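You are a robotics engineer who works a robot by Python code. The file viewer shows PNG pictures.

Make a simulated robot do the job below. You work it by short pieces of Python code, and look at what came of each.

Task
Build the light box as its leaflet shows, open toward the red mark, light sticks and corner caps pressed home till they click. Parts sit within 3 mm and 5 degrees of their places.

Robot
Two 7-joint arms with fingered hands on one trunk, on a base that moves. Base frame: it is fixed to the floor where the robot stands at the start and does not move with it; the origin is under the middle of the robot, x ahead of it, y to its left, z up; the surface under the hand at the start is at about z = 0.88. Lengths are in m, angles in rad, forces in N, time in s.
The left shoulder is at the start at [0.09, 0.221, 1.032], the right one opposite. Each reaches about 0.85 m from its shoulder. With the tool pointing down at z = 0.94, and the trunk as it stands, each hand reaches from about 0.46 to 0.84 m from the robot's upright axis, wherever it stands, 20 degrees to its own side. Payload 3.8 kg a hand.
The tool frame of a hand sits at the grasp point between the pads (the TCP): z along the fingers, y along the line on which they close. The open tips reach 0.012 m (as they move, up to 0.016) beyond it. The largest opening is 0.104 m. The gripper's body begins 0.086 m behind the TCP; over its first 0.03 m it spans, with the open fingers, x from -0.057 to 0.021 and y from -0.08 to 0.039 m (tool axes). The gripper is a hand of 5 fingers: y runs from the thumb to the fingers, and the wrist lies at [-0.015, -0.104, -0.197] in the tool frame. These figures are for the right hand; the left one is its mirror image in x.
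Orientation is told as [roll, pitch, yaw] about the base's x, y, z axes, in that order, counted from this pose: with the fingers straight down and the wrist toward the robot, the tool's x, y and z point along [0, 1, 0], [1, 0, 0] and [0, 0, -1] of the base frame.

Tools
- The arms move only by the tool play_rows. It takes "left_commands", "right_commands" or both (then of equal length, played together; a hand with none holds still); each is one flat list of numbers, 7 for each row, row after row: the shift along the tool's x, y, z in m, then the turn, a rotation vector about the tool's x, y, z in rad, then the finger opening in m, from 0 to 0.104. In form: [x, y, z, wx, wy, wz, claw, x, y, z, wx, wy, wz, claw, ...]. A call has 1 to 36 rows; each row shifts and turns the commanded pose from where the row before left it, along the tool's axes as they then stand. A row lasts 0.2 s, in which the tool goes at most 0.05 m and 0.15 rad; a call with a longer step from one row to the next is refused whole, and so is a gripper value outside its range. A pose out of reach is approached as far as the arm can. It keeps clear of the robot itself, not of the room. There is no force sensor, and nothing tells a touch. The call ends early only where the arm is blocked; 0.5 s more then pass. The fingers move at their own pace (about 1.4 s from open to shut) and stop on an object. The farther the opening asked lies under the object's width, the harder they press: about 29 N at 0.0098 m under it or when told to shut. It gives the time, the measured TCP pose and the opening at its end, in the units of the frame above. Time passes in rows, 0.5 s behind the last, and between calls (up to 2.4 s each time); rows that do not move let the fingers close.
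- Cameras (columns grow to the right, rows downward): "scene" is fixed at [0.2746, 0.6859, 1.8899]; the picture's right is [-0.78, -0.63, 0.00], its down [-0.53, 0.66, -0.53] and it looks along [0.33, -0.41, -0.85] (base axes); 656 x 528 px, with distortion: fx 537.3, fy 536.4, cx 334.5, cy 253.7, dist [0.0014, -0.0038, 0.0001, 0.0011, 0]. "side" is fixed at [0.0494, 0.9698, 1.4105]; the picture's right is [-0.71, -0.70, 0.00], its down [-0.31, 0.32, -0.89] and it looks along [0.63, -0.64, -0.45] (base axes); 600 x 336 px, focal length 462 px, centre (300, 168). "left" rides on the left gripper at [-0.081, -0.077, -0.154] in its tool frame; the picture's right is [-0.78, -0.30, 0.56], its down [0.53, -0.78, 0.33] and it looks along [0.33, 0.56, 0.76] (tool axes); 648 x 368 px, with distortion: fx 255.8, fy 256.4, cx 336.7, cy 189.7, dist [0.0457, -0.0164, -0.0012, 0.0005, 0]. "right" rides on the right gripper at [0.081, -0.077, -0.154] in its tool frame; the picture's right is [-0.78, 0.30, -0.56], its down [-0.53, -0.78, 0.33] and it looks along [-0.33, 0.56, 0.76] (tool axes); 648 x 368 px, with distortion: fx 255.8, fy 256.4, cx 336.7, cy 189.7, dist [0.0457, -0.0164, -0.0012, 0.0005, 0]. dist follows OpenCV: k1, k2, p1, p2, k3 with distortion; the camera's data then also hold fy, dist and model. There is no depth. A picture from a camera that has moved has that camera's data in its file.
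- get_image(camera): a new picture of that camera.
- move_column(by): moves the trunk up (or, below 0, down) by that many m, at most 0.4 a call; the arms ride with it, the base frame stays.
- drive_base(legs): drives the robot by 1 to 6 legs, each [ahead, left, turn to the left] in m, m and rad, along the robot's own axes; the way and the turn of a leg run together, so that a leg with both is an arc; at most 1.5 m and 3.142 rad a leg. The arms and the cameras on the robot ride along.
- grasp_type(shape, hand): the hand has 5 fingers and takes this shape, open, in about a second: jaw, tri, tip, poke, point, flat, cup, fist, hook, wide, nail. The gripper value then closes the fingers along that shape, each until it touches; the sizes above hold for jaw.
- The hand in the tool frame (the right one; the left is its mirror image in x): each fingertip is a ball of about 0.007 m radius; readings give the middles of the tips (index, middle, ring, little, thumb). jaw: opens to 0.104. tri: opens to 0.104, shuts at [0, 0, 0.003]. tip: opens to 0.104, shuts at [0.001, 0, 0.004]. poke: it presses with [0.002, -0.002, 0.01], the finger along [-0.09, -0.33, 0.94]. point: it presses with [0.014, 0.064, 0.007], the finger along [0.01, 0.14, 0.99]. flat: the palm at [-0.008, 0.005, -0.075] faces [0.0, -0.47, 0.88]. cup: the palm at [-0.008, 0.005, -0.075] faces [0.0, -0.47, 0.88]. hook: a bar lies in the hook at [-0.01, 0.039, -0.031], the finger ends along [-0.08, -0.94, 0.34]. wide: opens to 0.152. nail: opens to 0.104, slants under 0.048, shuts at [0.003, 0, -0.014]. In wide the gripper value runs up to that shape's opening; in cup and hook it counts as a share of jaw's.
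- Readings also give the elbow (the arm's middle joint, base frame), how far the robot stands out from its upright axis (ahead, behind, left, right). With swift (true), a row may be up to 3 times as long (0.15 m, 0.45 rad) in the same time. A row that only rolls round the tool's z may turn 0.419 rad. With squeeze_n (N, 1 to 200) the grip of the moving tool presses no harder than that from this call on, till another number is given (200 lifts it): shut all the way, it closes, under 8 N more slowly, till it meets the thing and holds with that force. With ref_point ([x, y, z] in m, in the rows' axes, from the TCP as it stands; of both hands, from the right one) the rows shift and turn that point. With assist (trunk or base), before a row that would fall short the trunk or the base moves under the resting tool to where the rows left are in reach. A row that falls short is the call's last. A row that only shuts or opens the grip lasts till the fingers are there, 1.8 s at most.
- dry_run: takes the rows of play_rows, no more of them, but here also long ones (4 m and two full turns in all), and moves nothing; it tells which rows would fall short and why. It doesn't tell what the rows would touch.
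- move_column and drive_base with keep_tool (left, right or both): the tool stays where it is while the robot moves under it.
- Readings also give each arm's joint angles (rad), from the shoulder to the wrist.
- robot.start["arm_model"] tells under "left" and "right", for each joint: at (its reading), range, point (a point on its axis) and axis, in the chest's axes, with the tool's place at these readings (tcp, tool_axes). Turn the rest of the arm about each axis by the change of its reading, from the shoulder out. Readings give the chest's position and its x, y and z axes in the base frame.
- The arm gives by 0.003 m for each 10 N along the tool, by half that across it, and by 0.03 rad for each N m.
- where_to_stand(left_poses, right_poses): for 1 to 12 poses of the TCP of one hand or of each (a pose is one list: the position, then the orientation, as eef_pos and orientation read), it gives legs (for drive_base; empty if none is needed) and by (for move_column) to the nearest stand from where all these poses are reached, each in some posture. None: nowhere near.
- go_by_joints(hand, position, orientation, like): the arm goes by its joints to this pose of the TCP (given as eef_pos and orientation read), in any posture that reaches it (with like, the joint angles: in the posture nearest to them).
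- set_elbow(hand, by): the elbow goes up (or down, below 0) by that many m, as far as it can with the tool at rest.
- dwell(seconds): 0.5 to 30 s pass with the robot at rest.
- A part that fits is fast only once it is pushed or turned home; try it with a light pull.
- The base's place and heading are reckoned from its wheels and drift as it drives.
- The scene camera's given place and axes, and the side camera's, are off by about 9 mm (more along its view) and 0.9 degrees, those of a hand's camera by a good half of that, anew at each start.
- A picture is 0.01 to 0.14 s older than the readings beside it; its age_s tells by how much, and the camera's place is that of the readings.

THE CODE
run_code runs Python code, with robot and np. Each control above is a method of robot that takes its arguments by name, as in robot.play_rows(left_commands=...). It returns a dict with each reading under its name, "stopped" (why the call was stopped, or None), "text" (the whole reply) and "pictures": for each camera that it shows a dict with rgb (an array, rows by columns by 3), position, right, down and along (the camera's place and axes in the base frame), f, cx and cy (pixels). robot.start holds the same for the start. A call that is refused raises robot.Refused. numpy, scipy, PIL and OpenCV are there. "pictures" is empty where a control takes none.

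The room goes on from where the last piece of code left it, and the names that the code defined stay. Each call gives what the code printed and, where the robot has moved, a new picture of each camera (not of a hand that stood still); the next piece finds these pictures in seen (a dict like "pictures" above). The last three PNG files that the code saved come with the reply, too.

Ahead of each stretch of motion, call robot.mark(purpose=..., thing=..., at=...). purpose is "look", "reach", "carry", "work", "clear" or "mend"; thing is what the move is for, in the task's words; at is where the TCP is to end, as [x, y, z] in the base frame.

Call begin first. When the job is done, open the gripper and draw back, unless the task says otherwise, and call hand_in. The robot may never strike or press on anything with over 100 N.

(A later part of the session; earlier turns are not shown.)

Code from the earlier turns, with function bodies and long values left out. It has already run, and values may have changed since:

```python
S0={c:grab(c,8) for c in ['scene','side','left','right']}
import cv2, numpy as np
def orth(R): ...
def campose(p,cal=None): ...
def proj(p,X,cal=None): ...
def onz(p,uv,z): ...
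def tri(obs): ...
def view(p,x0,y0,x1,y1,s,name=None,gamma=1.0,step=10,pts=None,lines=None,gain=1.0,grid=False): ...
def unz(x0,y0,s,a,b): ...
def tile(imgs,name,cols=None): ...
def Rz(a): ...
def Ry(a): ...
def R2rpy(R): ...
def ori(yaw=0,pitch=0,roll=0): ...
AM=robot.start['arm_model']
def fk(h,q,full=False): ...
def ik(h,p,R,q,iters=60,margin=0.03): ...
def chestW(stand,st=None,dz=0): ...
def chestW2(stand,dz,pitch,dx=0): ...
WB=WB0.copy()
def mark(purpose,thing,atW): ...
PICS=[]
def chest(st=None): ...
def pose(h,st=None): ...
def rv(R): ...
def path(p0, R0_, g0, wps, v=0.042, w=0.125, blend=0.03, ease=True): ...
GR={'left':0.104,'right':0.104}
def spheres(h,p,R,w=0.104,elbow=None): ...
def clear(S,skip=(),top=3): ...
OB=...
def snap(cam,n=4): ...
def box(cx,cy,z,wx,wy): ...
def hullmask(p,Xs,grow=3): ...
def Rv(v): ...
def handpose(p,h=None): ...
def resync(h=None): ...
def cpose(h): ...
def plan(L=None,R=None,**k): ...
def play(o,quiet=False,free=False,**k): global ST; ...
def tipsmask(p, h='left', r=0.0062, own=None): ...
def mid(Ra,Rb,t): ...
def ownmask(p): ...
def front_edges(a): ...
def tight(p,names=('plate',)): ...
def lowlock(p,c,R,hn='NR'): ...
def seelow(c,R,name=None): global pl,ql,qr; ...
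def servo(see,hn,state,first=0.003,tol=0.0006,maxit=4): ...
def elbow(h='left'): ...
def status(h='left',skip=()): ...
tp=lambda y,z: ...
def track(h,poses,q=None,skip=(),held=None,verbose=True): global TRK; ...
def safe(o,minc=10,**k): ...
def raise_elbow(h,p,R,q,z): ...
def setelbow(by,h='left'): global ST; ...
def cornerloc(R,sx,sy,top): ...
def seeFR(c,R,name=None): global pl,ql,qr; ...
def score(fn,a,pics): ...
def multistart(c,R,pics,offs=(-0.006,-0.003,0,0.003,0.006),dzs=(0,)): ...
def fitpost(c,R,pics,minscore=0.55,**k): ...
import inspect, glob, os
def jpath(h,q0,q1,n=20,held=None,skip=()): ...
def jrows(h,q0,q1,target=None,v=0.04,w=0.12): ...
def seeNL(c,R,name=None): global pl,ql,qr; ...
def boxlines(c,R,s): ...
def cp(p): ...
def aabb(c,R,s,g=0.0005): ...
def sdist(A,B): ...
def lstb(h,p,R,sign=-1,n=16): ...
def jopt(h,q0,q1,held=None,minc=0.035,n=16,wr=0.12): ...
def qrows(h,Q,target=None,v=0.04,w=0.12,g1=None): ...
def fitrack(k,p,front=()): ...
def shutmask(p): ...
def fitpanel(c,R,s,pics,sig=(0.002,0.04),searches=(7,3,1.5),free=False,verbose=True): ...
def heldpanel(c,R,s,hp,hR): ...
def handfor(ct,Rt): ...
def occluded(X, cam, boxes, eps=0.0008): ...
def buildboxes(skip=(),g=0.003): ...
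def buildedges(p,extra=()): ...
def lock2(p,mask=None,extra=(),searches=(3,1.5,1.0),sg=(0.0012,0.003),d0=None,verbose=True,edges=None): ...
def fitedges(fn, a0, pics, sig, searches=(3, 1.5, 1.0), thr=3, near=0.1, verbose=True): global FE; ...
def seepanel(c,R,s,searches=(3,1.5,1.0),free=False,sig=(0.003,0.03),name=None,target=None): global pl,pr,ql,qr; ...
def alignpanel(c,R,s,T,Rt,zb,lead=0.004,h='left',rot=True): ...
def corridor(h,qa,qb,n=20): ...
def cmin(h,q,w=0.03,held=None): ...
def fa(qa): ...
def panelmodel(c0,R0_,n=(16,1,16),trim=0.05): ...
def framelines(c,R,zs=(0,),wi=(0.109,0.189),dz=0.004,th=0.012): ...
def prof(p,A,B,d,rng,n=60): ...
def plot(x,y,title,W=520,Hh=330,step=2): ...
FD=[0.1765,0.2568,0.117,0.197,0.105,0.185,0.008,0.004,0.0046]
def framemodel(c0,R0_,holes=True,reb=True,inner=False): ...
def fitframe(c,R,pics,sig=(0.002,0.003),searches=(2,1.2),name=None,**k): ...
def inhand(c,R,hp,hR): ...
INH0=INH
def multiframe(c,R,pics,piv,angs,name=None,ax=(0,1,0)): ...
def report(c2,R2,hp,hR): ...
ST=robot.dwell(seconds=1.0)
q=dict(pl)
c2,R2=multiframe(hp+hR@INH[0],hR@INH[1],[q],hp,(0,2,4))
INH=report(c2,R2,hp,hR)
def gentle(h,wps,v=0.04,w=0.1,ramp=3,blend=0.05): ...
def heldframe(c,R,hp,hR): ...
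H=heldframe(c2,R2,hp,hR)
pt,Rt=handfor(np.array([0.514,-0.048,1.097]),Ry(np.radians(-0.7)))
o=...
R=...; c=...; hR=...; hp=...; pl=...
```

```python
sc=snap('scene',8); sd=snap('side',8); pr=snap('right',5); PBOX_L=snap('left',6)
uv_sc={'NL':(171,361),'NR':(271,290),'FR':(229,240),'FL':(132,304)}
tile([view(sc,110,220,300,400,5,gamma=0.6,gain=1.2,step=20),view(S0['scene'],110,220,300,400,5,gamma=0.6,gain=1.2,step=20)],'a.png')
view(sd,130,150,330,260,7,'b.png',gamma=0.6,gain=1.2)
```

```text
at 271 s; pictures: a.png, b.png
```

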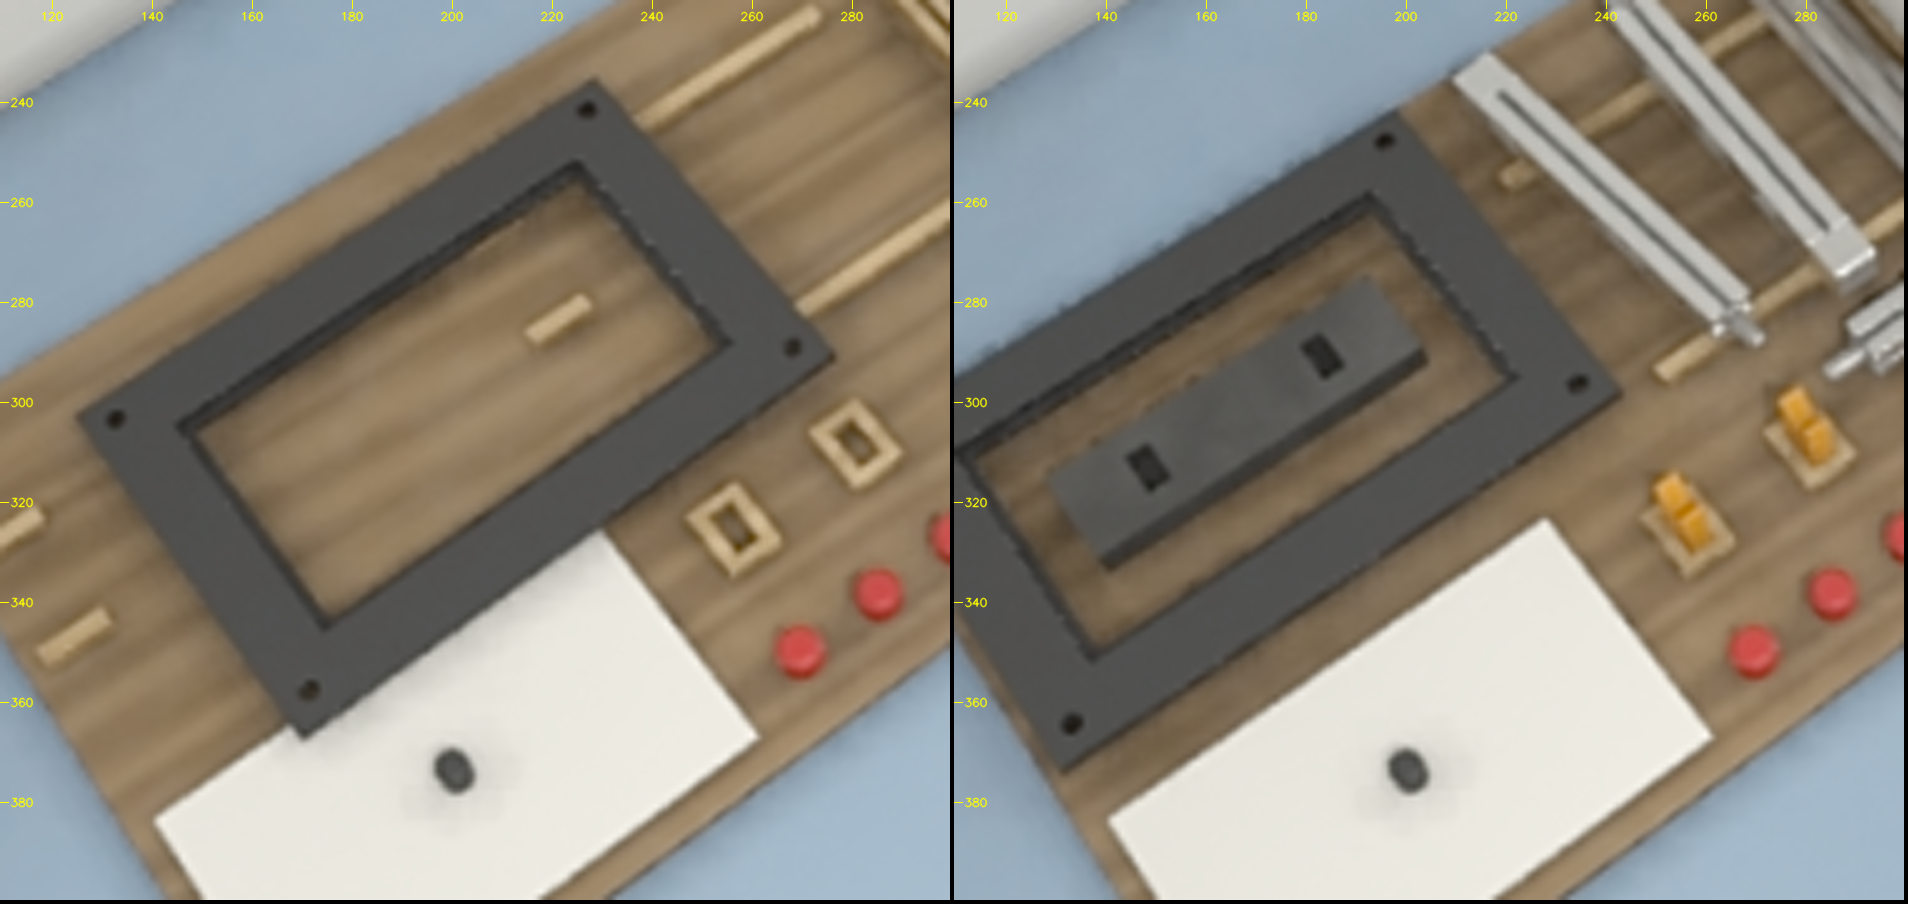

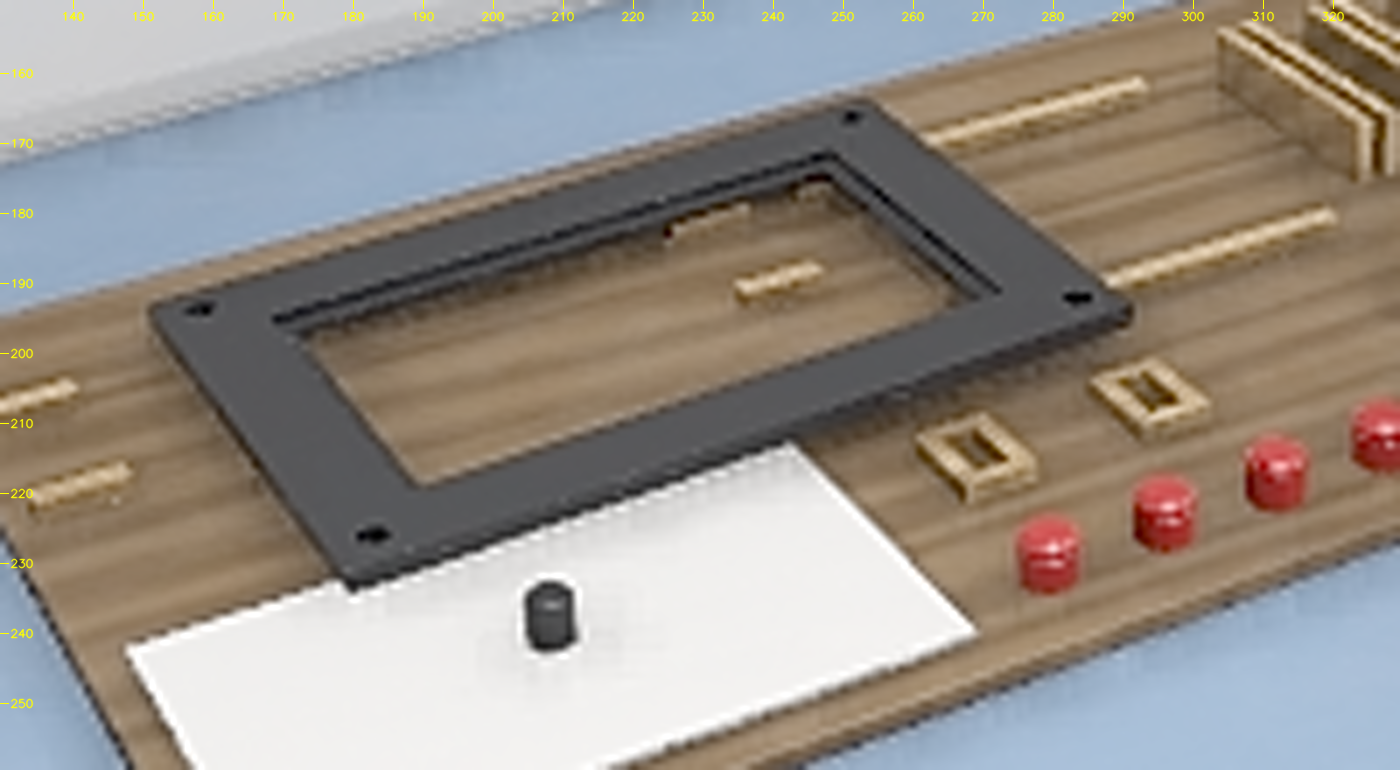

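```python
hs={'NL':((310,690),(373,535)),'NR':((793,347),(1078,297)),'FR':((587,110),(852,118)),'FL':((115,419),(200,308))}
Hh={k:tri([(sc,unz(110,220,5,*v[0])),(sd,unz(130,150,7,*v[1]))])[0] for k,v in hs.items()}; print({k:np.round(v*1000,1) for k,v in Hh.items()})
c=np.mean(list(Hh.values()),0); ex=(Hh['FR']+Hh['FL']-Hh['NR']-Hh['NL']); ey=(Hh['FL']+Hh['NL']-Hh['FR']-Hh['NR']); ex/=np.linalg.norm(ex); ey/=np.linalg.norm(ey); R=orth(np.array([ex,ey,np.cross(ex,ey)]).T)
cF,RF=fitframe(c,R,[sc,sd],sig=(0.003,0.03),name='a.png'); print(np.degrees(rv(RF)))
print('corner tops',np.round((box(0,0,0,0.176,0.257)[:4]@RF.T+cF)*1000,1))
for nm,uv in [('padR',(558,321)),('railN',(797,308)),('railF',(640,122))]: print(nm,onz(sc,unz(110,220,5,*uv),0.894))
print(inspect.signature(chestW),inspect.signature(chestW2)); print(chest(),ST['robot x, y, heading'],WB)
```

```text
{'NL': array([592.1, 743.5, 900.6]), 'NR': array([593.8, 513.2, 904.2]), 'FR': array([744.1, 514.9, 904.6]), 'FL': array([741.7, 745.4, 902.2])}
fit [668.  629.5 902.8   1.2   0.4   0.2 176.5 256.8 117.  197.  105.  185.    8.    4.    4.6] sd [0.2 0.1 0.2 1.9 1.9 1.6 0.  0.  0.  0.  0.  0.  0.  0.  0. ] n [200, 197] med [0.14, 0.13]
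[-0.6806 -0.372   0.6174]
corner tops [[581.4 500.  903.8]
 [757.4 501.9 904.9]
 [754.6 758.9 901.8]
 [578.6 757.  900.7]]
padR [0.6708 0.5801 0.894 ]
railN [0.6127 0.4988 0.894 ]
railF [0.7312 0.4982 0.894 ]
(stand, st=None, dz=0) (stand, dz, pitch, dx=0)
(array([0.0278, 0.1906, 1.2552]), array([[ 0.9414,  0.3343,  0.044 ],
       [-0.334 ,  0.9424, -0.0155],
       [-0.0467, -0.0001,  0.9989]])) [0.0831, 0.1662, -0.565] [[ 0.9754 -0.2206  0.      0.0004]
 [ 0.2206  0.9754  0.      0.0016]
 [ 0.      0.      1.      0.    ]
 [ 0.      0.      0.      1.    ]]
at 271 s; pictures: a.png
```

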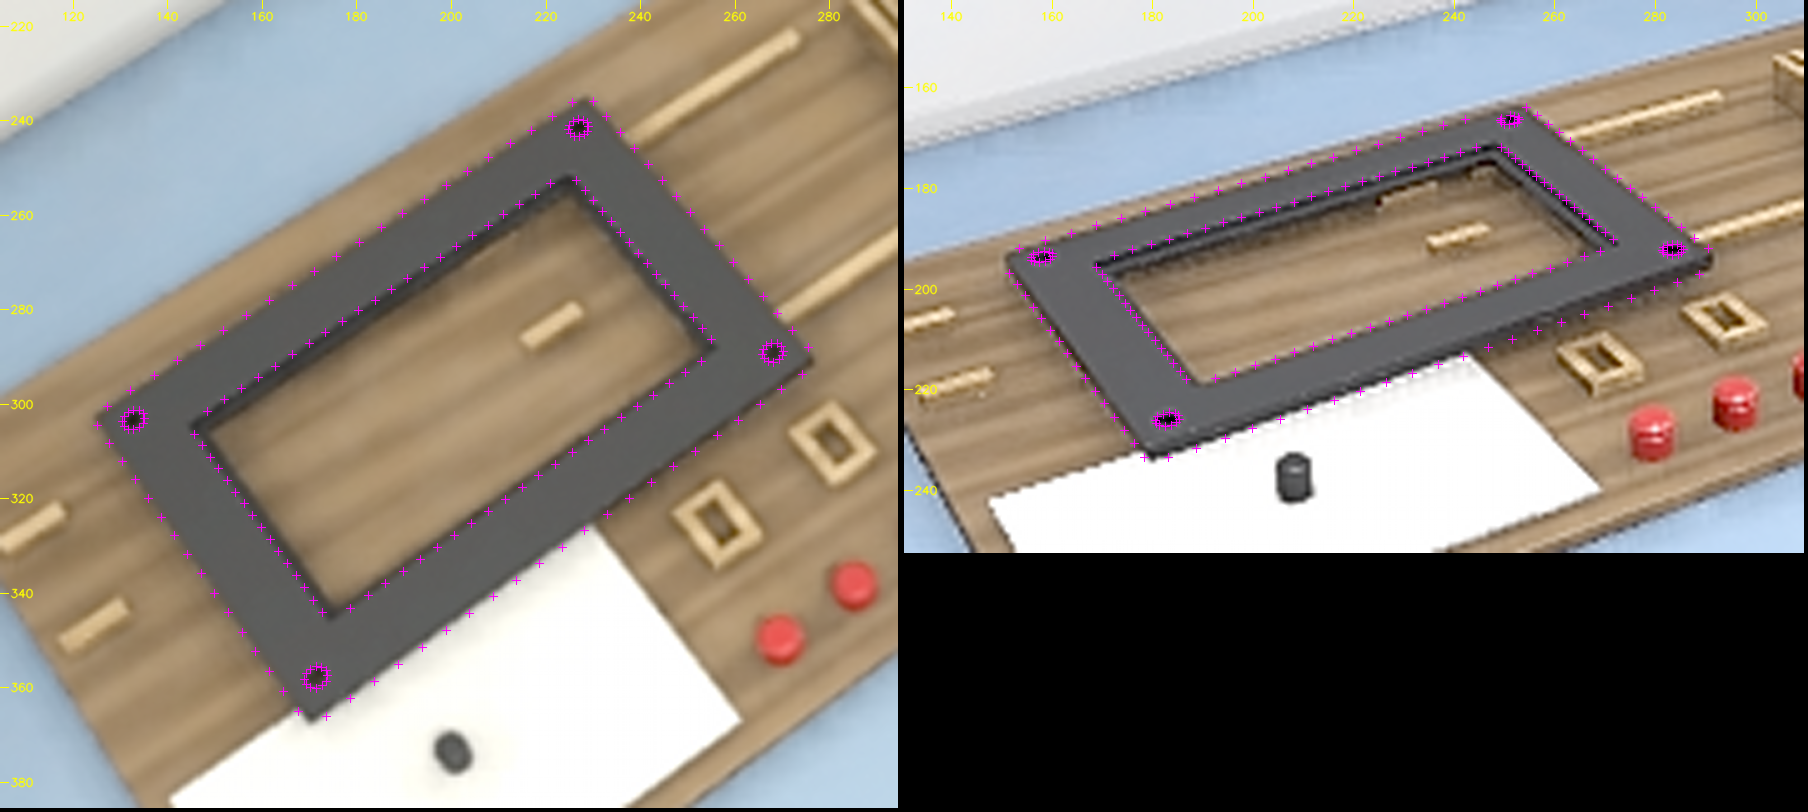

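```python
def baseW(st=None):
    st=st or ST; x,y,h=st['robot x, y, heading']; p=WB[:3,:3]@[x,y,0]+WB[:3,3]; return np.array([p[0],p[1],h+np.arctan2(WB[1,0],WB[0,0])])
B0=baseW(); pc0,Rc0=chest(); print(B0)
pcl=Rz(-B0[2])@(pc0-[B0[0],B0[1],0]); Rcl=Rz(-B0[2])@Rc0; print(pcl)
def chestat(stand,dz=0):
    # dz=-0.08 is the earlier column height
    t=-dz/0.08; p=pcl+t*np.array([0.0215,0,-0.083]); R=Ry(np.radians(4.3*t))@Rcl
    return Rz(stand[2])@p+[stand[0],stand[1],0],Rz(stand[2])@R
def follow(h,poses,q,ch):
    pc,Rc=ch; mg=9; el=[]
    for p,R in poses:
        q,e=ik(h,Rc.T@(p-pc),Rc.T@R,q,margin=0.0)
        if e>1.5e-3: return -1,q,None
        mg=min(mg,np.min(np.minimum(q-AM[h]['lim'][:,0],AM[h]['lim'][:,1]-q))); el.append(Rc@fk(h,q,True)[2][3]+pc)
    return mg,q,np.array(el)
def carry(sg):
    way=np.array([(0.668,0.6295,0.902),(0.668,0.62,1.0),(0.64,0.55,1.10),(0.54,0.2,1.115),(0.514,-0.048,1.10),(0.514,-0.048,1.063)])
    P=np.concatenate([np.linspace(way[i],way[i+1],4,endpoint=False) for i in range(5)]+[way[-1:]])
    return [(p+[0,sg*0.1105,0],ori(-90*sg)) for p in P]
seeds={'left':[np.array([1.5,1.2,-1.4,1.0,2.1,-1.3,-1.3]),np.array([1.2,1.2,-1.0,1.0,-1.2,1.3,1.6])],'right':None}
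mir=np.array([1,1,1,1,1,1,1]); print(ST['right_joint angles'],AM['right']['lim'].T)
seeds['right']=[np.array([1.6,0.0,-1.4,0.8,1.8,-1.0,-0.3]),np.array([1.6,0.0,-1.4,0.8,-1.3,1.0,2.8])]
for dz in (0,-0.08):
  for y in (0.18,0.24,0.30):
    for hd in (0,10,20,30):
        ch=chestat((0.05,y,np.radians(hd)),dz); s_=''
        for h,sg in(('left',1),('right',-1)):
            s_+=' %s '%h+str([round(float(follow(h,carry(sg),q.copy(),ch)[0]),2) for q in seeds[h]])
        print(dz,y,hd,s_)
```

```text
[ 0.0447  0.182  -0.3426]
[-0.0188  0.0024  1.2552]
[1.145, 0.464, -0.222, 0.597, 1.548, -1.548, -0.976] [[-1.1519 -0.4014 -2.5656  0.0349 -2.8623 -2.0071 -3.002 ]
 [ 2.9671  2.5656  2.5656  2.5133  2.8623  2.0071  3.002 ]]
0 0.18 0  left [-1.0, -1.0] right [-1.0, -1.0]
0 0.18 10  left [-1.0, -1.0] right [-1.0, -1.0]
0 0.18 20  left [-1.0, -1.0] right [-1.0, -1.0]
0 0.18 30  left [-1.0, -1.0] right [-1.0, -1.0]
0 0.24 0  left [-1.0, -1.0] right [-1.0, -1.0]
0 0.24 10  left [-1.0, -1.0] right [-1.0, -1.0]
0 0.24 20  left [-1.0, -1.0] right [-1.0, -1.0]
0 0.24 30  left [-1.0, -1.0] right [-1.0, -1.0]
0 0.3 0  left [-1.0, -1.0] right [-1.0, -1.0]
0 0.3 10  left [-1.0, -1.0] right [-1.0, -1.0]
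0 0.3 20  left [-1.0, -1.0] right [-1.0, -1.0]
0 0.3 30  left [-1.0, -1.0] right [0.26, 0.25]
-0.08 0.18 0  left [-1.0, -1.0] right [-1.0, -1.0]
-0.08 0.18 10  left [-1.0, -1.0] right [-1.0, -1.0]
-0.08 0.18 20  left [-1.0, -1.0] right [-1.0, -1.0]
-0.08 0.18 30  left [-1.0, -1.0] right [-1.0, -1.0]
-0.08 0.24 0  left [-1.0, -1.0] right [-1.0, -1.0]
-0.08 0.24 10  left [-1.0, -1.0] right [-1.0, -1.0]
-0.08 0.24 20  left [-1.0, -1.0] right [-1.0, -1.0]
-0.08 0.24 30  left [-1.0, -1.0] right [0.09, 0.08]
-0.08 0.3 0  left [-1.0, -1.0] right [-1.0, -1.0]
-0.08 0.3 10  left [-1.0, -1.0] right [-1.0, -1.0]
-0.08 0.3 20  left [-1.0, -1.0] right [0.03, 0.02]
-0.08 0.3 30  left [-1.0, -1.0] right [0.0, 0.0]
at 271 s; pictures: none, as the robot has not moved
```

```python
for uv in [(385,425),(380,445),(395,470),(420,405),(470,392)]:
    for z in (0.1,0.25): 
        X=onz(sc,uv,z); print(uv,z,np.round(X,3),np.round(Rz(-B0[2])@(X-[B0[0],B0[1],0]),3),end=' | ')
    print()
def seg_(sg,way,yaw=0):
    way=np.array(way); P=np.concatenate([np.linspace(way[i],way[i+1],3,endpoint=False) for i in range(len(way)-1)]+[way[-1:]])
    return [(p+Rz(np.radians(yaw))@[0,sg*0.1105,0],ori(-90*sg+yaw)) for p in P]
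sL=[np.array([1.3,0.6,-1.2,1.0,1.8,-1.3,-0.6])]
for x in (0.045,0.07):
  for y in (0.30,0.36,0.42,0.5):
    for hd in (0,10):
        ch=chestat((x,y,np.radians(hd))); s_=''
        for h,sg in(('left',1),('right',-1)):
            m,q,el=follow(h,seg_(sg,[(0.668,0.6295,0.902),(0.668,0.6295,1.0),(0.56,0.56,1.11)]),sL[0].copy(),ch); s_+=' %s %.2f %s'%(h,m,np.round(q,1) if m>0 else '')
        print('pick',x,y,hd,s_)
for y in (0.06,0.12,0.18):
    for hd in (0,-10):
        ch=chestat((0.045,y,np.radians(hd))); s_=''
        for h,sg in(('left',1),('right',-1)):
            m,q,el=follow(h,seg_(sg,[(0.54,y+0.1,1.115),(0.514,-0.048,1.11),(0.514,-0.048,1.063)]),sL[0].copy(),ch); s_+=' %s %.2f %s'%(h,m,np.round(q,1) if m>0 else '')
        print('place',y,hd,s_)
view(sc,340,340,656,528,3.5,'a.png',gamma=0.7,step=20)
```

```text
(385, 425) 0.1 [0.336 0.33  0.1  ] [0.225 0.237 0.1  ] | (385, 425) 0.25 [0.318 0.363 0.25 ] [0.196 0.263 0.25 ] | 
(380, 445) 0.1 [0.3   0.384 0.1  ] [0.172 0.276 0.1  ] | (380, 445) 0.25 [0.284 0.413 0.25 ] [0.148 0.298 0.25 ] | 
(395, 470) 0.1 [0.214 0.398 0.1  ] [0.087 0.26  0.1  ] | (395, 470) 0.25 [0.206 0.426 0.25 ] [0.07  0.284 0.25 ] | 
(420, 405) 0.1 [0.311 0.196 0.1  ] [0.247 0.102 0.1  ] | (420, 405) 0.25 [0.295 0.241 0.25 ] [0.216 0.139 0.25 ] | 
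(470, 392) 0.1 [0.236 0.034 0.1  ] [ 0.23  -0.075  0.1  ] | (470, 392) 0.25 [0.226 0.093 0.25 ] [ 0.201 -0.023  0.25 ] | 
pick 0.045 0.3 0  left -1.00  right -1.00 
pick 0.045 0.3 10  left -1.00  right -1.00 
pick 0.045 0.36 0  left -1.00  right -1.00 
pick 0.045 0.36 10  left -1.00  right -1.00 
pick 0.045 0.42 0  left -1.00  right -1.00 
pick 0.045 0.42 10  left -1.00  right -1.00 
pick 0.045 0.5 0  left -1.00  right -1.00 
pick 0.045 0.5 10  left -1.00  right 0.52 [ 1.4  0.9 -1.1  1.6  1.8 -1.4 -0.7]
pick 0.07 0.3 0  left -1.00  right -1.00 
pick 0.07 0.3 10  left -1.00  right -1.00 
pick 0.07 0.36 0  left -1.00  right -1.00 
pick 0.07 0.36 10  left -1.00  right -1.00 
pick 0.07 0.42 0  left -1.00  right -1.00 
pick 0.07 0.42 10  left -1.00  right 0.52 [ 1.4  0.7 -1.2  1.6  1.7 -1.3 -0.5]
pick 0.07 0.5 0  left 0.16 [ 1.4  0.9 -1.1  1.5  1.9 -1.5 -0.9] right -1.00 
pick 0.07 0.5 10  left -1.00  right 0.67 [ 1.4  0.9 -1.1  1.7  1.8 -1.3 -0.6]
place 0.06 0  left 0.47 [ 1.4  0.6 -1.2  1.6  1.7 -1.3 -0.6] right 0.49 [ 1.2  1.  -1.1  1.6  1.9 -1.4 -1. ]
place 0.06 -10  left 0.53 [ 1.3  0.8 -1.2  1.8  1.7 -1.2 -0.5] right 0.44 [ 1.3  0.7 -1.1  1.4  1.9 -1.5 -1.1]
place 0.12 0  left 0.47 [ 1.4  0.4 -1.3  1.5  1.7 -1.2 -0.6] right 0.42 [ 1.2  1.1 -1.   1.5  2.  -1.5 -1.2]
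place 0.12 -10  left 0.53 [ 1.3  0.7 -1.2  1.7  1.6 -1.2 -0.5] right 0.36 [ 1.3  0.8 -1.1  1.3  1.9 -1.6 -1.2]
place 0.18 0  left 0.47 [ 1.4  0.2 -1.3  1.4  1.6 -1.2 -0.5] right 0.33 [ 1.2  1.1 -1.   1.4  2.  -1.6 -1.3]
place 0.18 -10  left 0.53 [ 1.4  0.5 -1.3  1.6  1.6 -1.2 -0.4] right 0.28 [ 1.3  0.8 -1.1  1.2  1.9 -1.7 -1.4]
at 271 s; pictures: a.png
```

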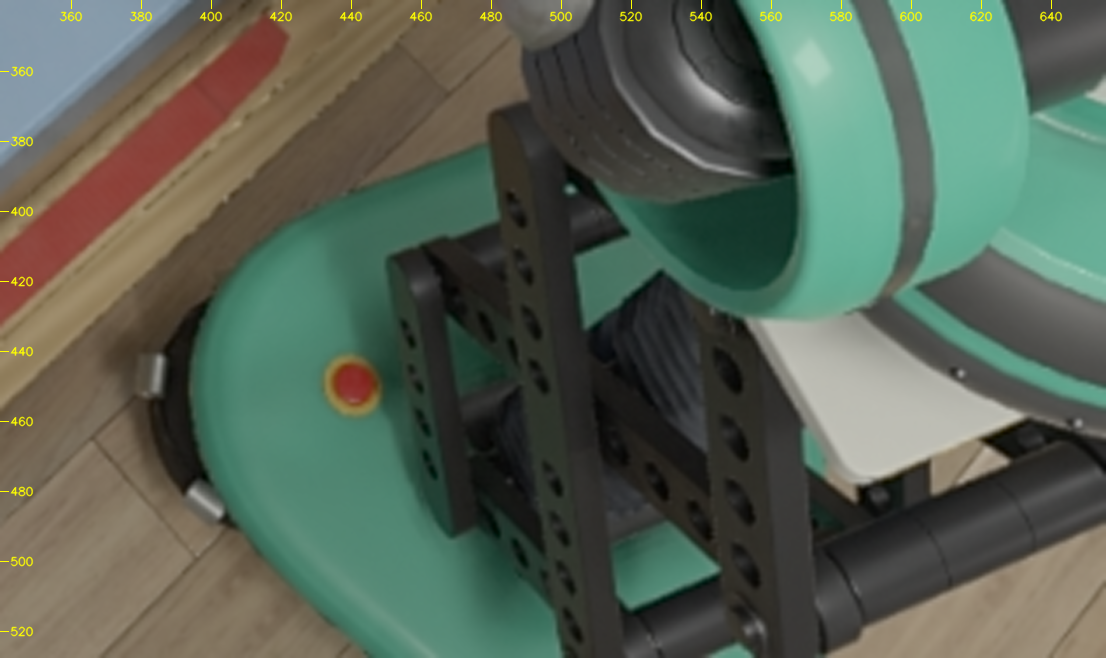

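```python
for dz in (0,-0.04,-0.08):
  for y in (0.40,0.45,0.5,0.55):
    for hd in (0,5):
        ch=chestat((0.09,y,np.radians(hd)),dz); s_=''
        for h,sg in(('left',1),('right',-1)):
            m,q,el=follow(h,seg_(sg,[(0.56,0.56,1.11),(0.668,0.6295,1.0),(0.668,0.6295,0.902)]),sL[0].copy(),ch); s_+=' %s %.2f %s'%(h,m,np.round(q,1) if m>0 else '')+(' el %s'%np.round(el[-1],2) if m>0 else '')
        print('pick',dz,y,hd,s_)
print(robot.start['text'][:1500] if 'text' in robot.start else '')
```

```text
pick 0 0.4 0  left -1.00  right -1.00 
pick 0 0.4 5  left -1.00  right 0.32 [ 1.3 -0.1 -1.2  0.4  1.7 -1.1 -1.2] el [0.4  0.26 1.17]
pick 0 0.45 0  left 0.43 [ 1.2  0.5 -1.1  0.5  1.9 -1.5 -1.7] el [0.37 0.79 1.17] right 0.29 [ 1.3 -0.1 -1.2  0.4  1.7 -1.1 -1.3] el [0.39 0.29 1.17]
pick 0 0.45 5  left -1.00  right 0.54 [ 1.2  0.1 -1.3  0.7  1.7 -1.1 -1.1] el [0.41 0.25 1.15]
pick 0 0.5 0  left 0.51 [ 1.2  0.5 -1.2  0.7  1.9 -1.4 -1.6] el [0.36 0.85 1.16] right 0.50 [ 1.2  0.1 -1.2  0.6  1.7 -1.2 -1.2] el [0.39 0.28 1.16]
pick 0 0.5 5  left 0.16 [ 1.3  0.2 -1.2  0.2  1.8 -1.5 -1.8] el [0.37 0.78 1.18] right 0.67 [ 1.2  0.3 -1.2  0.9  1.7 -1.1 -1.1] el [0.4  0.25 1.15]
pick 0 0.55 0  left 0.57 [ 1.2  0.5 -1.2  0.8  1.8 -1.3 -1.5] el [0.36 0.89 1.15] right 0.61 [ 1.2  0.2 -1.2  0.8  1.8 -1.2 -1.3] el [0.38 0.29 1.15]
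pick 0 0.55 5  left 0.46 [ 1.3  0.3 -1.2  0.5  1.8 -1.4 -1.6] el [0.36 0.85 1.16] right 0.63 [ 1.2  0.4 -1.2  0.9  1.7 -1.2 -1.2] el [0.39 0.26 1.15]
pick -0.04 0.4 0  left 0.31 [ 1.3  0.6 -1.1  0.5  1.8 -1.6 -1.7] el [0.36 0.77 1.14] right 0.24 [ 1.4 -0.2 -1.3  0.4  1.7 -1.2 -1.1] el [0.4  0.26 1.14]
pick -0.04 0.4 5  left -1.00  right 0.47 [ 1.3  0.1 -1.3  0.7  1.7 -1.1 -1. ] el [0.42 0.22 1.13]
pick -0.04 0.45 0  left 0.39 [ 1.3  0.7 -1.1  0.8  1.9 -1.5 -1.6] el [0.36 0.83 1.13] right 0.46 [ 1.3  0.1 -1.3  0.7  1.7 -1.2 -1.1] el [0.4  0.24 1.13]
pick -0.04 0.45 5  left 0.36 [ 1.4  0.4 -1.1  0.5  1.8 -1.5 -1.7] el [0.36 0.8  1.14] right 0.63 [ 1.3  0.2 -1.3  0.9  1.7 -1.1 -1. ] el [0.42 0.22 1.12]
pick -0.04 0.5 0  left 0.46 [ 1.3  0.6 -1.1  0.9  1.8 -1.4 -1.5] el [0.36 0.88 1.13] right 0.58 [ 1.3  0.2 -1.2  0.9  1.7 -1.2 -1.1] el [0.4  0.25 1.12]
pick -0.04 0.5 5  left 0.43 [ 1.3  0.4 -1.2  0.7  1.8 -1.5 -1.5] el [0.36 0.85 1.13] right 0.60 [ 1.3  0.4 -1.2  1.   1.7 -1.2 -1. ] el [0.41 0.23 1.12]
pick -0.04 0.55 0  left 0.52 [ 1.3  0.6 -1.2  1.   1.8 -1.4 -1.3] el [0.36 0.92 1.12] right 0.54 [ 1.3  0.3 -1.2  1.   1.7 -1.2 -1.1] el [0.39 0.26 1.12]
pick -0.04 0.55 5  left 0.49 [ 1.3  0.4 -1.2  0.8  1.8 -1.4 -1.4] el [0.36 0.89 1.13] right 0.56 [ 1.3  0.5 -1.2  1.1  1.7 -1.2 -1. ] el [0.4  0.24 1.12]
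pick -0.08 0.4 0  left 0.26 [ 1.4  0.7 -1.1  0.8  1.9 -1.6 -1.6] el [0.36 0.8  1.11] right 0.36 [ 1.4 -0.  -1.3  0.7  1.7 -1.2 -1. ] el [0.42 0.22 1.11]
pick -0.08 0.4 5  left 0.24 [ 1.5  0.5 -1.1  0.5  1.8 -1.6 -1.7] el [0.36 0.77 1.12] right 0.55 [ 1.4  0.1 -1.3  0.9  1.7 -1.2 -0.9] el [0.44 0.2  1.1 ]
pick -0.08 0.45 0  left 0.34 [ 1.3  0.7 -1.1  0.9  1.9 -1.5 -1.5] el [0.35 0.85 1.1 ] right 0.54 [ 1.4  0.1 -1.2  0.9  1.7 -1.2 -0.9] el [0.42 0.22 1.1 ]
pick -0.08 0.45 5  left 0.32 [ 1.4  0.6 -1.1  0.7  1.8 -1.6 -1.5] el [0.35 0.83 1.11] right 0.56 [ 1.4  0.3 -1.2  1.1  1.7 -1.2 -0.9] el [0.43 0.2  1.09]
pick -0.08 0.5 0  left 0.40 [ 1.3  0.7 -1.1  1.   1.9 -1.5 -1.4] el [0.36 0.9  1.1 ] right 0.51 [ 1.4  0.3 -1.2  1.   1.7 -1.2 -1. ] el [0.41 0.23 1.09]
pick -0.08 0.5 5  left 0.38 [ 1.4  0.5 -1.1  0.9  1.8 -1.5 -1.4] el [0.36 0.88 1.1 ] right 0.52 [ 1.4  0.4 -1.2  1.2  1.7 -1.2 -0.9] el [0.42 0.21 1.09]
pick -0.08 0.55 0  left 0.46 [ 1.3  0.7 -1.1  1.1  1.8 -1.4 -1.2] el [0.37 0.93 1.09] right 0.47 [ 1.4  0.4 -1.2  1.1  1.7 -1.3 -1. ] el [0.4  0.24 1.09]
pick -0.08 0.55 5  left 0.44 [ 1.4  0.5 -1.1  0.9  1.8 -1.4 -1.3] el [0.36 0.91 1.09] right 0.48 [ 1.3  0.6 -1.2  1.2  1.7 -1.2 -1. ] el [0.41 0.23 1.09]
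time_s: 0.0
left_eef_pos: [0.4089, 0.2876, 1.1772]
left_orientation: [0.0, 0.0, 0.001]
left_grip_width: 0.104
left_shape: jaw
left_fingertips: [[-0.0061, 0.0576, 0.0031], [0.0104, 0.059, 0.0039], [0.0277, 0.0602, -0.0001], [0.0427, 0.0571, -0.0189], [-0.0001, -0.0593, 0.0017]]
left_joint angles: [2.414, 1.164, -1.038, 1.887, 1.684, -2.011, 0.738]
left_elbow: [0.1983, 0.4806, 1.1189]
right_eef_pos: [0.525, -0.0505, 1.1065]
right_orientation: [0.0, 0.0, 0.0]
right_grip_width: 0.1036
right_shape: jaw
right_fingertips: [[0.0068, 0.0584, 0.0034], [-0.0115, 0.0586, 0.0039], [-0.0273, 0.0591, -0.0009], [-0.0424, 0.0568, -0.019], [-0.0001, -0.0584, 0.003]]
right_joint angles: [2.072, 0.431, -0.995, 1.696, -1.941, 1.976, -2.068]
right_elbow: [0.3538, -0.3193, 1.1061]
trunk travel left (down, up): [-0.125, 0.331]
robot x, y, heading: [-0.0003, -0.0024, -0.0]
stands out: [0.601, 0.316, 0.553, 0.396]
chest position: [0.051, -0.0003, 1.0439]
chest axes: [[0.9593, 0.0, -0.2825], [0.0, 1.0, -0.0001], [0.2825, 0.0001, 0.9593]]
at 271 s; pictures: none, as the robot has not moved
```

```python
OB.pop('rh',None); OB['frame']=aabb(cF-[0,0,0.004],RF,(0.177,0.257,0.008))
SA=np.array([0.085,0.52,0.0])
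def rel(p,R,S0_,S1_):
    # pose that, riding from stand S0_ to S1_, ends at p,R
    M=Rz(S0_[2]-S1_[2]); return M@(np.array(p)-[S1_[0],S1_[1],0])+[S0_[0],S0_[1],0],M@R
hov={'left':(np.array([0.60,0.74,1.125]),ori(-90)),'right':(np.array([0.60,0.519,1.125]),ori(90))}
tg={h:rel(*hov[h],B0,SA) for h in hov}; print({h:(np.round(tg[h][0],3),np.round(np.degrees(R2rpy(tg[h][1])),1)) for h in tg})
resync(); pL,RL=cpose('left'); pR,RR=cpose('right'); GR['left']=0.0
o=plan(L=[(pL+[0.01,0.03,0.035],mid(RL,tg['left'][1],0.1),0.01),(tg['left'][0],tg['left'][1],0.05)],
       R=[(pR+[0,-0.005,0.075],mid(RR,tg['right'][1],0.3),0.09,0.025),((0.53,-0.2,1.135),mid(RR,tg['right'][1],0.7),0.07,0.02),(tg['right'][0],tg['right'][1],0.05,0.026)])
print(safe(o,minc=20)); print([sdist(spheres('left',*a_[:2],a_[2]),spheres('right',*b_[:2],b_[2]))[0] for a_,b_ in zip(o['left'],o['right'])])
for u in (0,160,330,500,655): print(np.round(onz(sc,(u,527),0.0),2),end=' ')
print(np.round(onz(sc,(60,460),0.0),2))
```

```text
{'left': (array([0.604, 0.216, 1.125]), array([   0. ,    0. , -109.6])), 'right': (array([0.529, 0.008, 1.125]), array([ 0. ,  0. , 70.4]))}
left n 17 bad [] margin 0.28 end q [ 1.64  0.9  -1.41  1.33  2.12 -1.47 -1.11] elbow [0.4  0.51 1.26] zmin 1.26 clear [(48, 'pNL', 30, 4), (48, 'pNL', 30, 5), (51, 'pFL', 15, 9)]
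right n 17 bad [] margin 0.21 end q [ 1.18  0.2  -0.61  1.33  1.3  -1.73 -0.72] elbow [ 0.23 -0.16  1.15] zmin 1.15 clear [(48, 'pFL', 20, 16), (52, 'pFR', 10, 0), (53, 'pFR', 20, 8)]
dry 17 rows: every row is in reach
True
[166, 194, 210, 209, 201, 195, 189, 183, 172, 161, 150, 140, 132, 124, 118, 113, 111]
[0.88 1.46 0.  ] [0.56 1.07 0.  ] [0.22 0.65 0.  ] [-0.11  0.24  0.  ] [-0.42 -0.14  0.  ] [0.95 1.22 0.  ]
at 271 s; pictures: scene, side
```

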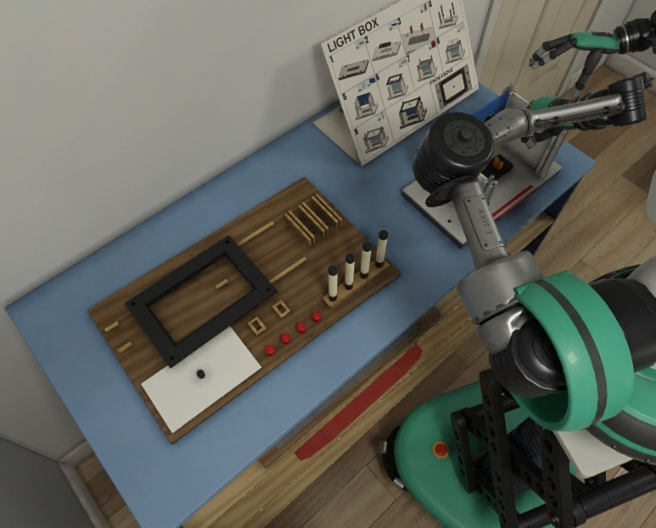

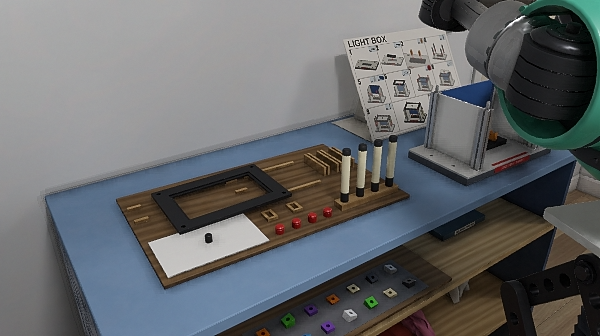

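```python
mark('mend','black frame',tg['left'][0])
ST=robot.grasp_type(shape='tri',hand='right'); GR['right']=0.104
play(o,free=True); status('left'); status('right')
def driveclear(S1,S0_=None,held=None,skip=(),n=15):
    S0_=baseW() if S0_ is None else S0_; out=[]
    for t in np.linspace(0,1,n):
        S=S0_+(S1-S0_)*t; M=Rz(S[2]-S0_[2]); f=lambda X:(X-[S0_[0],S0_[1],0])@M.T+[S[0],S[1],0]
        for h in('left','right'):
            Sp=spheres(h,*pose(h),ST[h+'_grip_width'],elbow(h)); Sp[:,:3]=f(Sp[:,:3]); out.append(clear(Sp,skip,1)[0]+(h,round(float(t),2)))
        if held is not None: Hs=np.array(held,float).copy(); Hs[:,:3]=f(Hs[:,:3]); out.append(clear(Hs,skip,1)[0]+('held',round(float(t),2)))
    print(sorted(out)[:3]); return sorted(out)[0][0]
driveclear(SA)
pr=snap('right',3); view(pr,0,0,648,368,2,'a.png',gamma=0.7,step=50,lines=[np.array([(-0.25,0.5,0),(0.33,0.5,0),(0.33,0.85,0),(-0.25,0.85,0)])])
```

```text
left miss mm [ 3.3 -0.9 -0.9] deg [-0.27  0.28 -0.01] w 48.6 q [ 1.63  0.89 -1.38  1.31  2.12 -1.49 -1.12] t 276.0
right miss mm [ 0.5 -0.8 -0.8] deg [-0.09  0.09  0.07] w 49.2 q [ 1.21  0.22 -0.65  1.32  1.34 -1.7  -0.71] t 276.0
elbow [0.405 0.512 1.257] q [ 1.63  0.89 -1.38  1.31  2.12 -1.49 -1.12] clear [(104, 'pFL', 20), (124, 'wl', 20), (129, 'wb', 20), (146, 'st4', 30)]
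elbow [ 0.234 -0.167  1.153] q [ 1.21  0.22 -0.65  1.32  1.34 -1.7  -0.71] clear [(48, 'pFL', 20), (62, 'wb', 20), (63, 'wl', 10), (89, 'pNL', 10)]
[(39, 'pFL', 20, 'right', 0.07), (45, 'pFL', 20, 'right', 0.14), (48, 'pFL', 20, 'right', 0.0)]
at 276 s; pictures: scene, right, left, side, a.png
```

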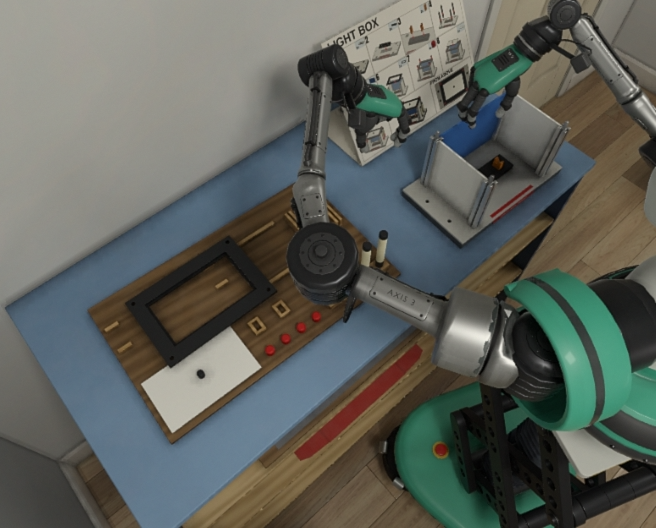

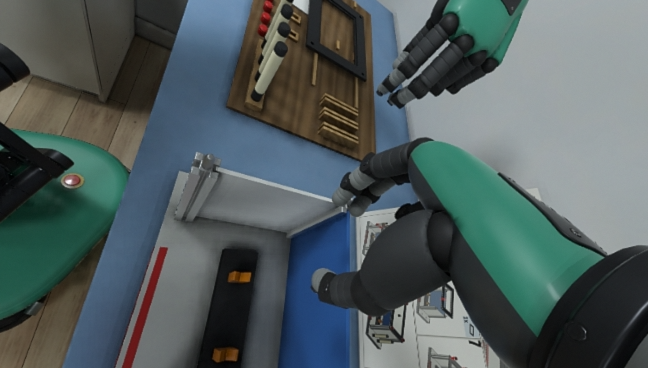

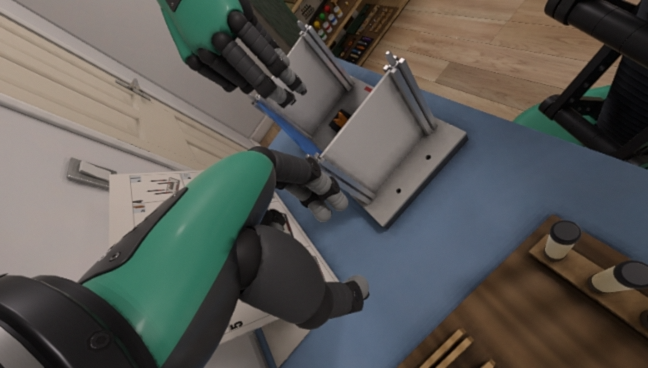

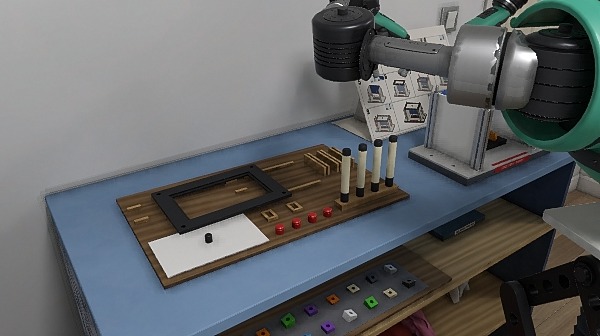

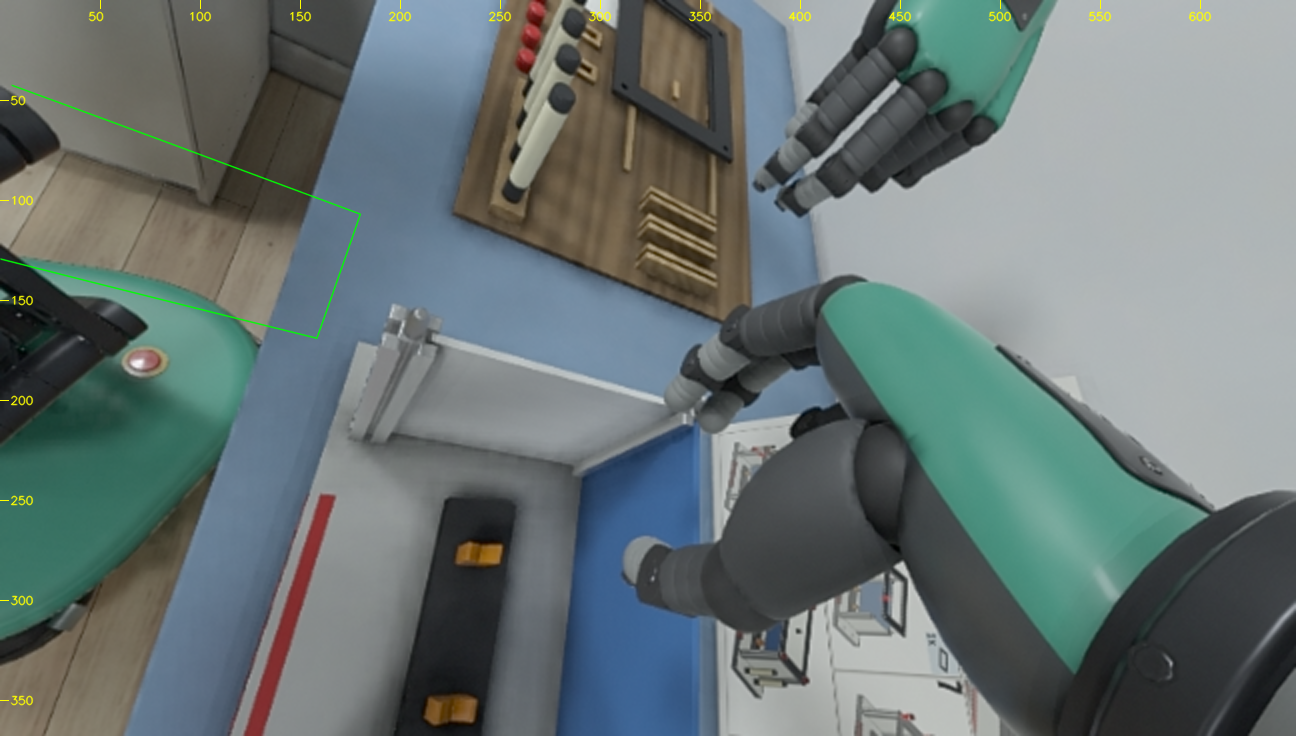

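```python
pr=snap('right',8)
view(pr,0,0,200,190,6,'a.png',gamma=0.7,step=20)
for uv in [(103,101),(98,93),(32,75),(136,34),(175,47)]: print(uv,np.round(onz(pr,uv,0.0),3))
sc=snap('scene',4); view(sc,0,380,260,528,5,'b.png',gamma=0.6,step=20)
print(ST['stands out'])
# earlier pictures that may show the cabinet
X=np.array([onz(pr,(103,101),0.0)+[0,0,z] for z in (0,0.4,0.8,1.2)])
for p in PICS:
    R_,t_=campose(p); Xc=(X-t_)@R_; uv=proj(p,X); H_,W_=p['rgb'].shape[:2]
    ok=(Xc[:,2]>0.1)&(np.hypot(Xc[:,0],Xc[:,1])<1.6*Xc[:,2])&(uv[:,0]>0)&(uv[:,0]<W_)&(uv[:,1]>0)&(uv[:,1]<H_)
    if ok.any(): print(p['id'],p['cam'],ok.astype(int),np.round(t_,2),end=' | ')
```

```text
(103, 101) [0.075 0.74  0.   ]
(98, 93) [0.05  0.769 0.   ]
(32, 75) [-0.139  0.749  0.   ]
(136, 34) [0.072 1.163 0.   ]
(175, 47) [0.229 1.196 0.   ]
[0.586, 0.368, 0.497, 0.349]
3 side [0 0 0 1] [-0.17  0.96  1.41] | 39 side [0 0 0 1] [-0.17  0.96  1.41] | 42 side [0 0 0 1] [-0.17  0.96  1.41] | 60 side [0 0 0 1] [-0.17  0.96  1.41] | 73 side [0 0 0 1] [-0.17  0.96  1.41] | 76 side [0 0 0 1] [-0.17  0.96  1.41] | 79 side [0 0 0 1] [-0.17  0.96  1.41] | 83 side [0 0 0 1] [-0.17  0.96  1.41] | 109 side [0 0 0 1] [-0.17  0.96  1.41] | 112 side [0 0 0 1] [-0.17  0.96  1.41] | 118 side [0 0 0 1] [-0.17  0.96  1.41] | 199 side [0 0 0 1] [-0.17  0.96  1.41] | 202 right [1 1 0 0] [ 0.42 -0.04  1.28] | 203 right [1 1 0 0] [ 0.42 -0.04  1.28] |
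at 276 s; pictures: a.png, b.png
```

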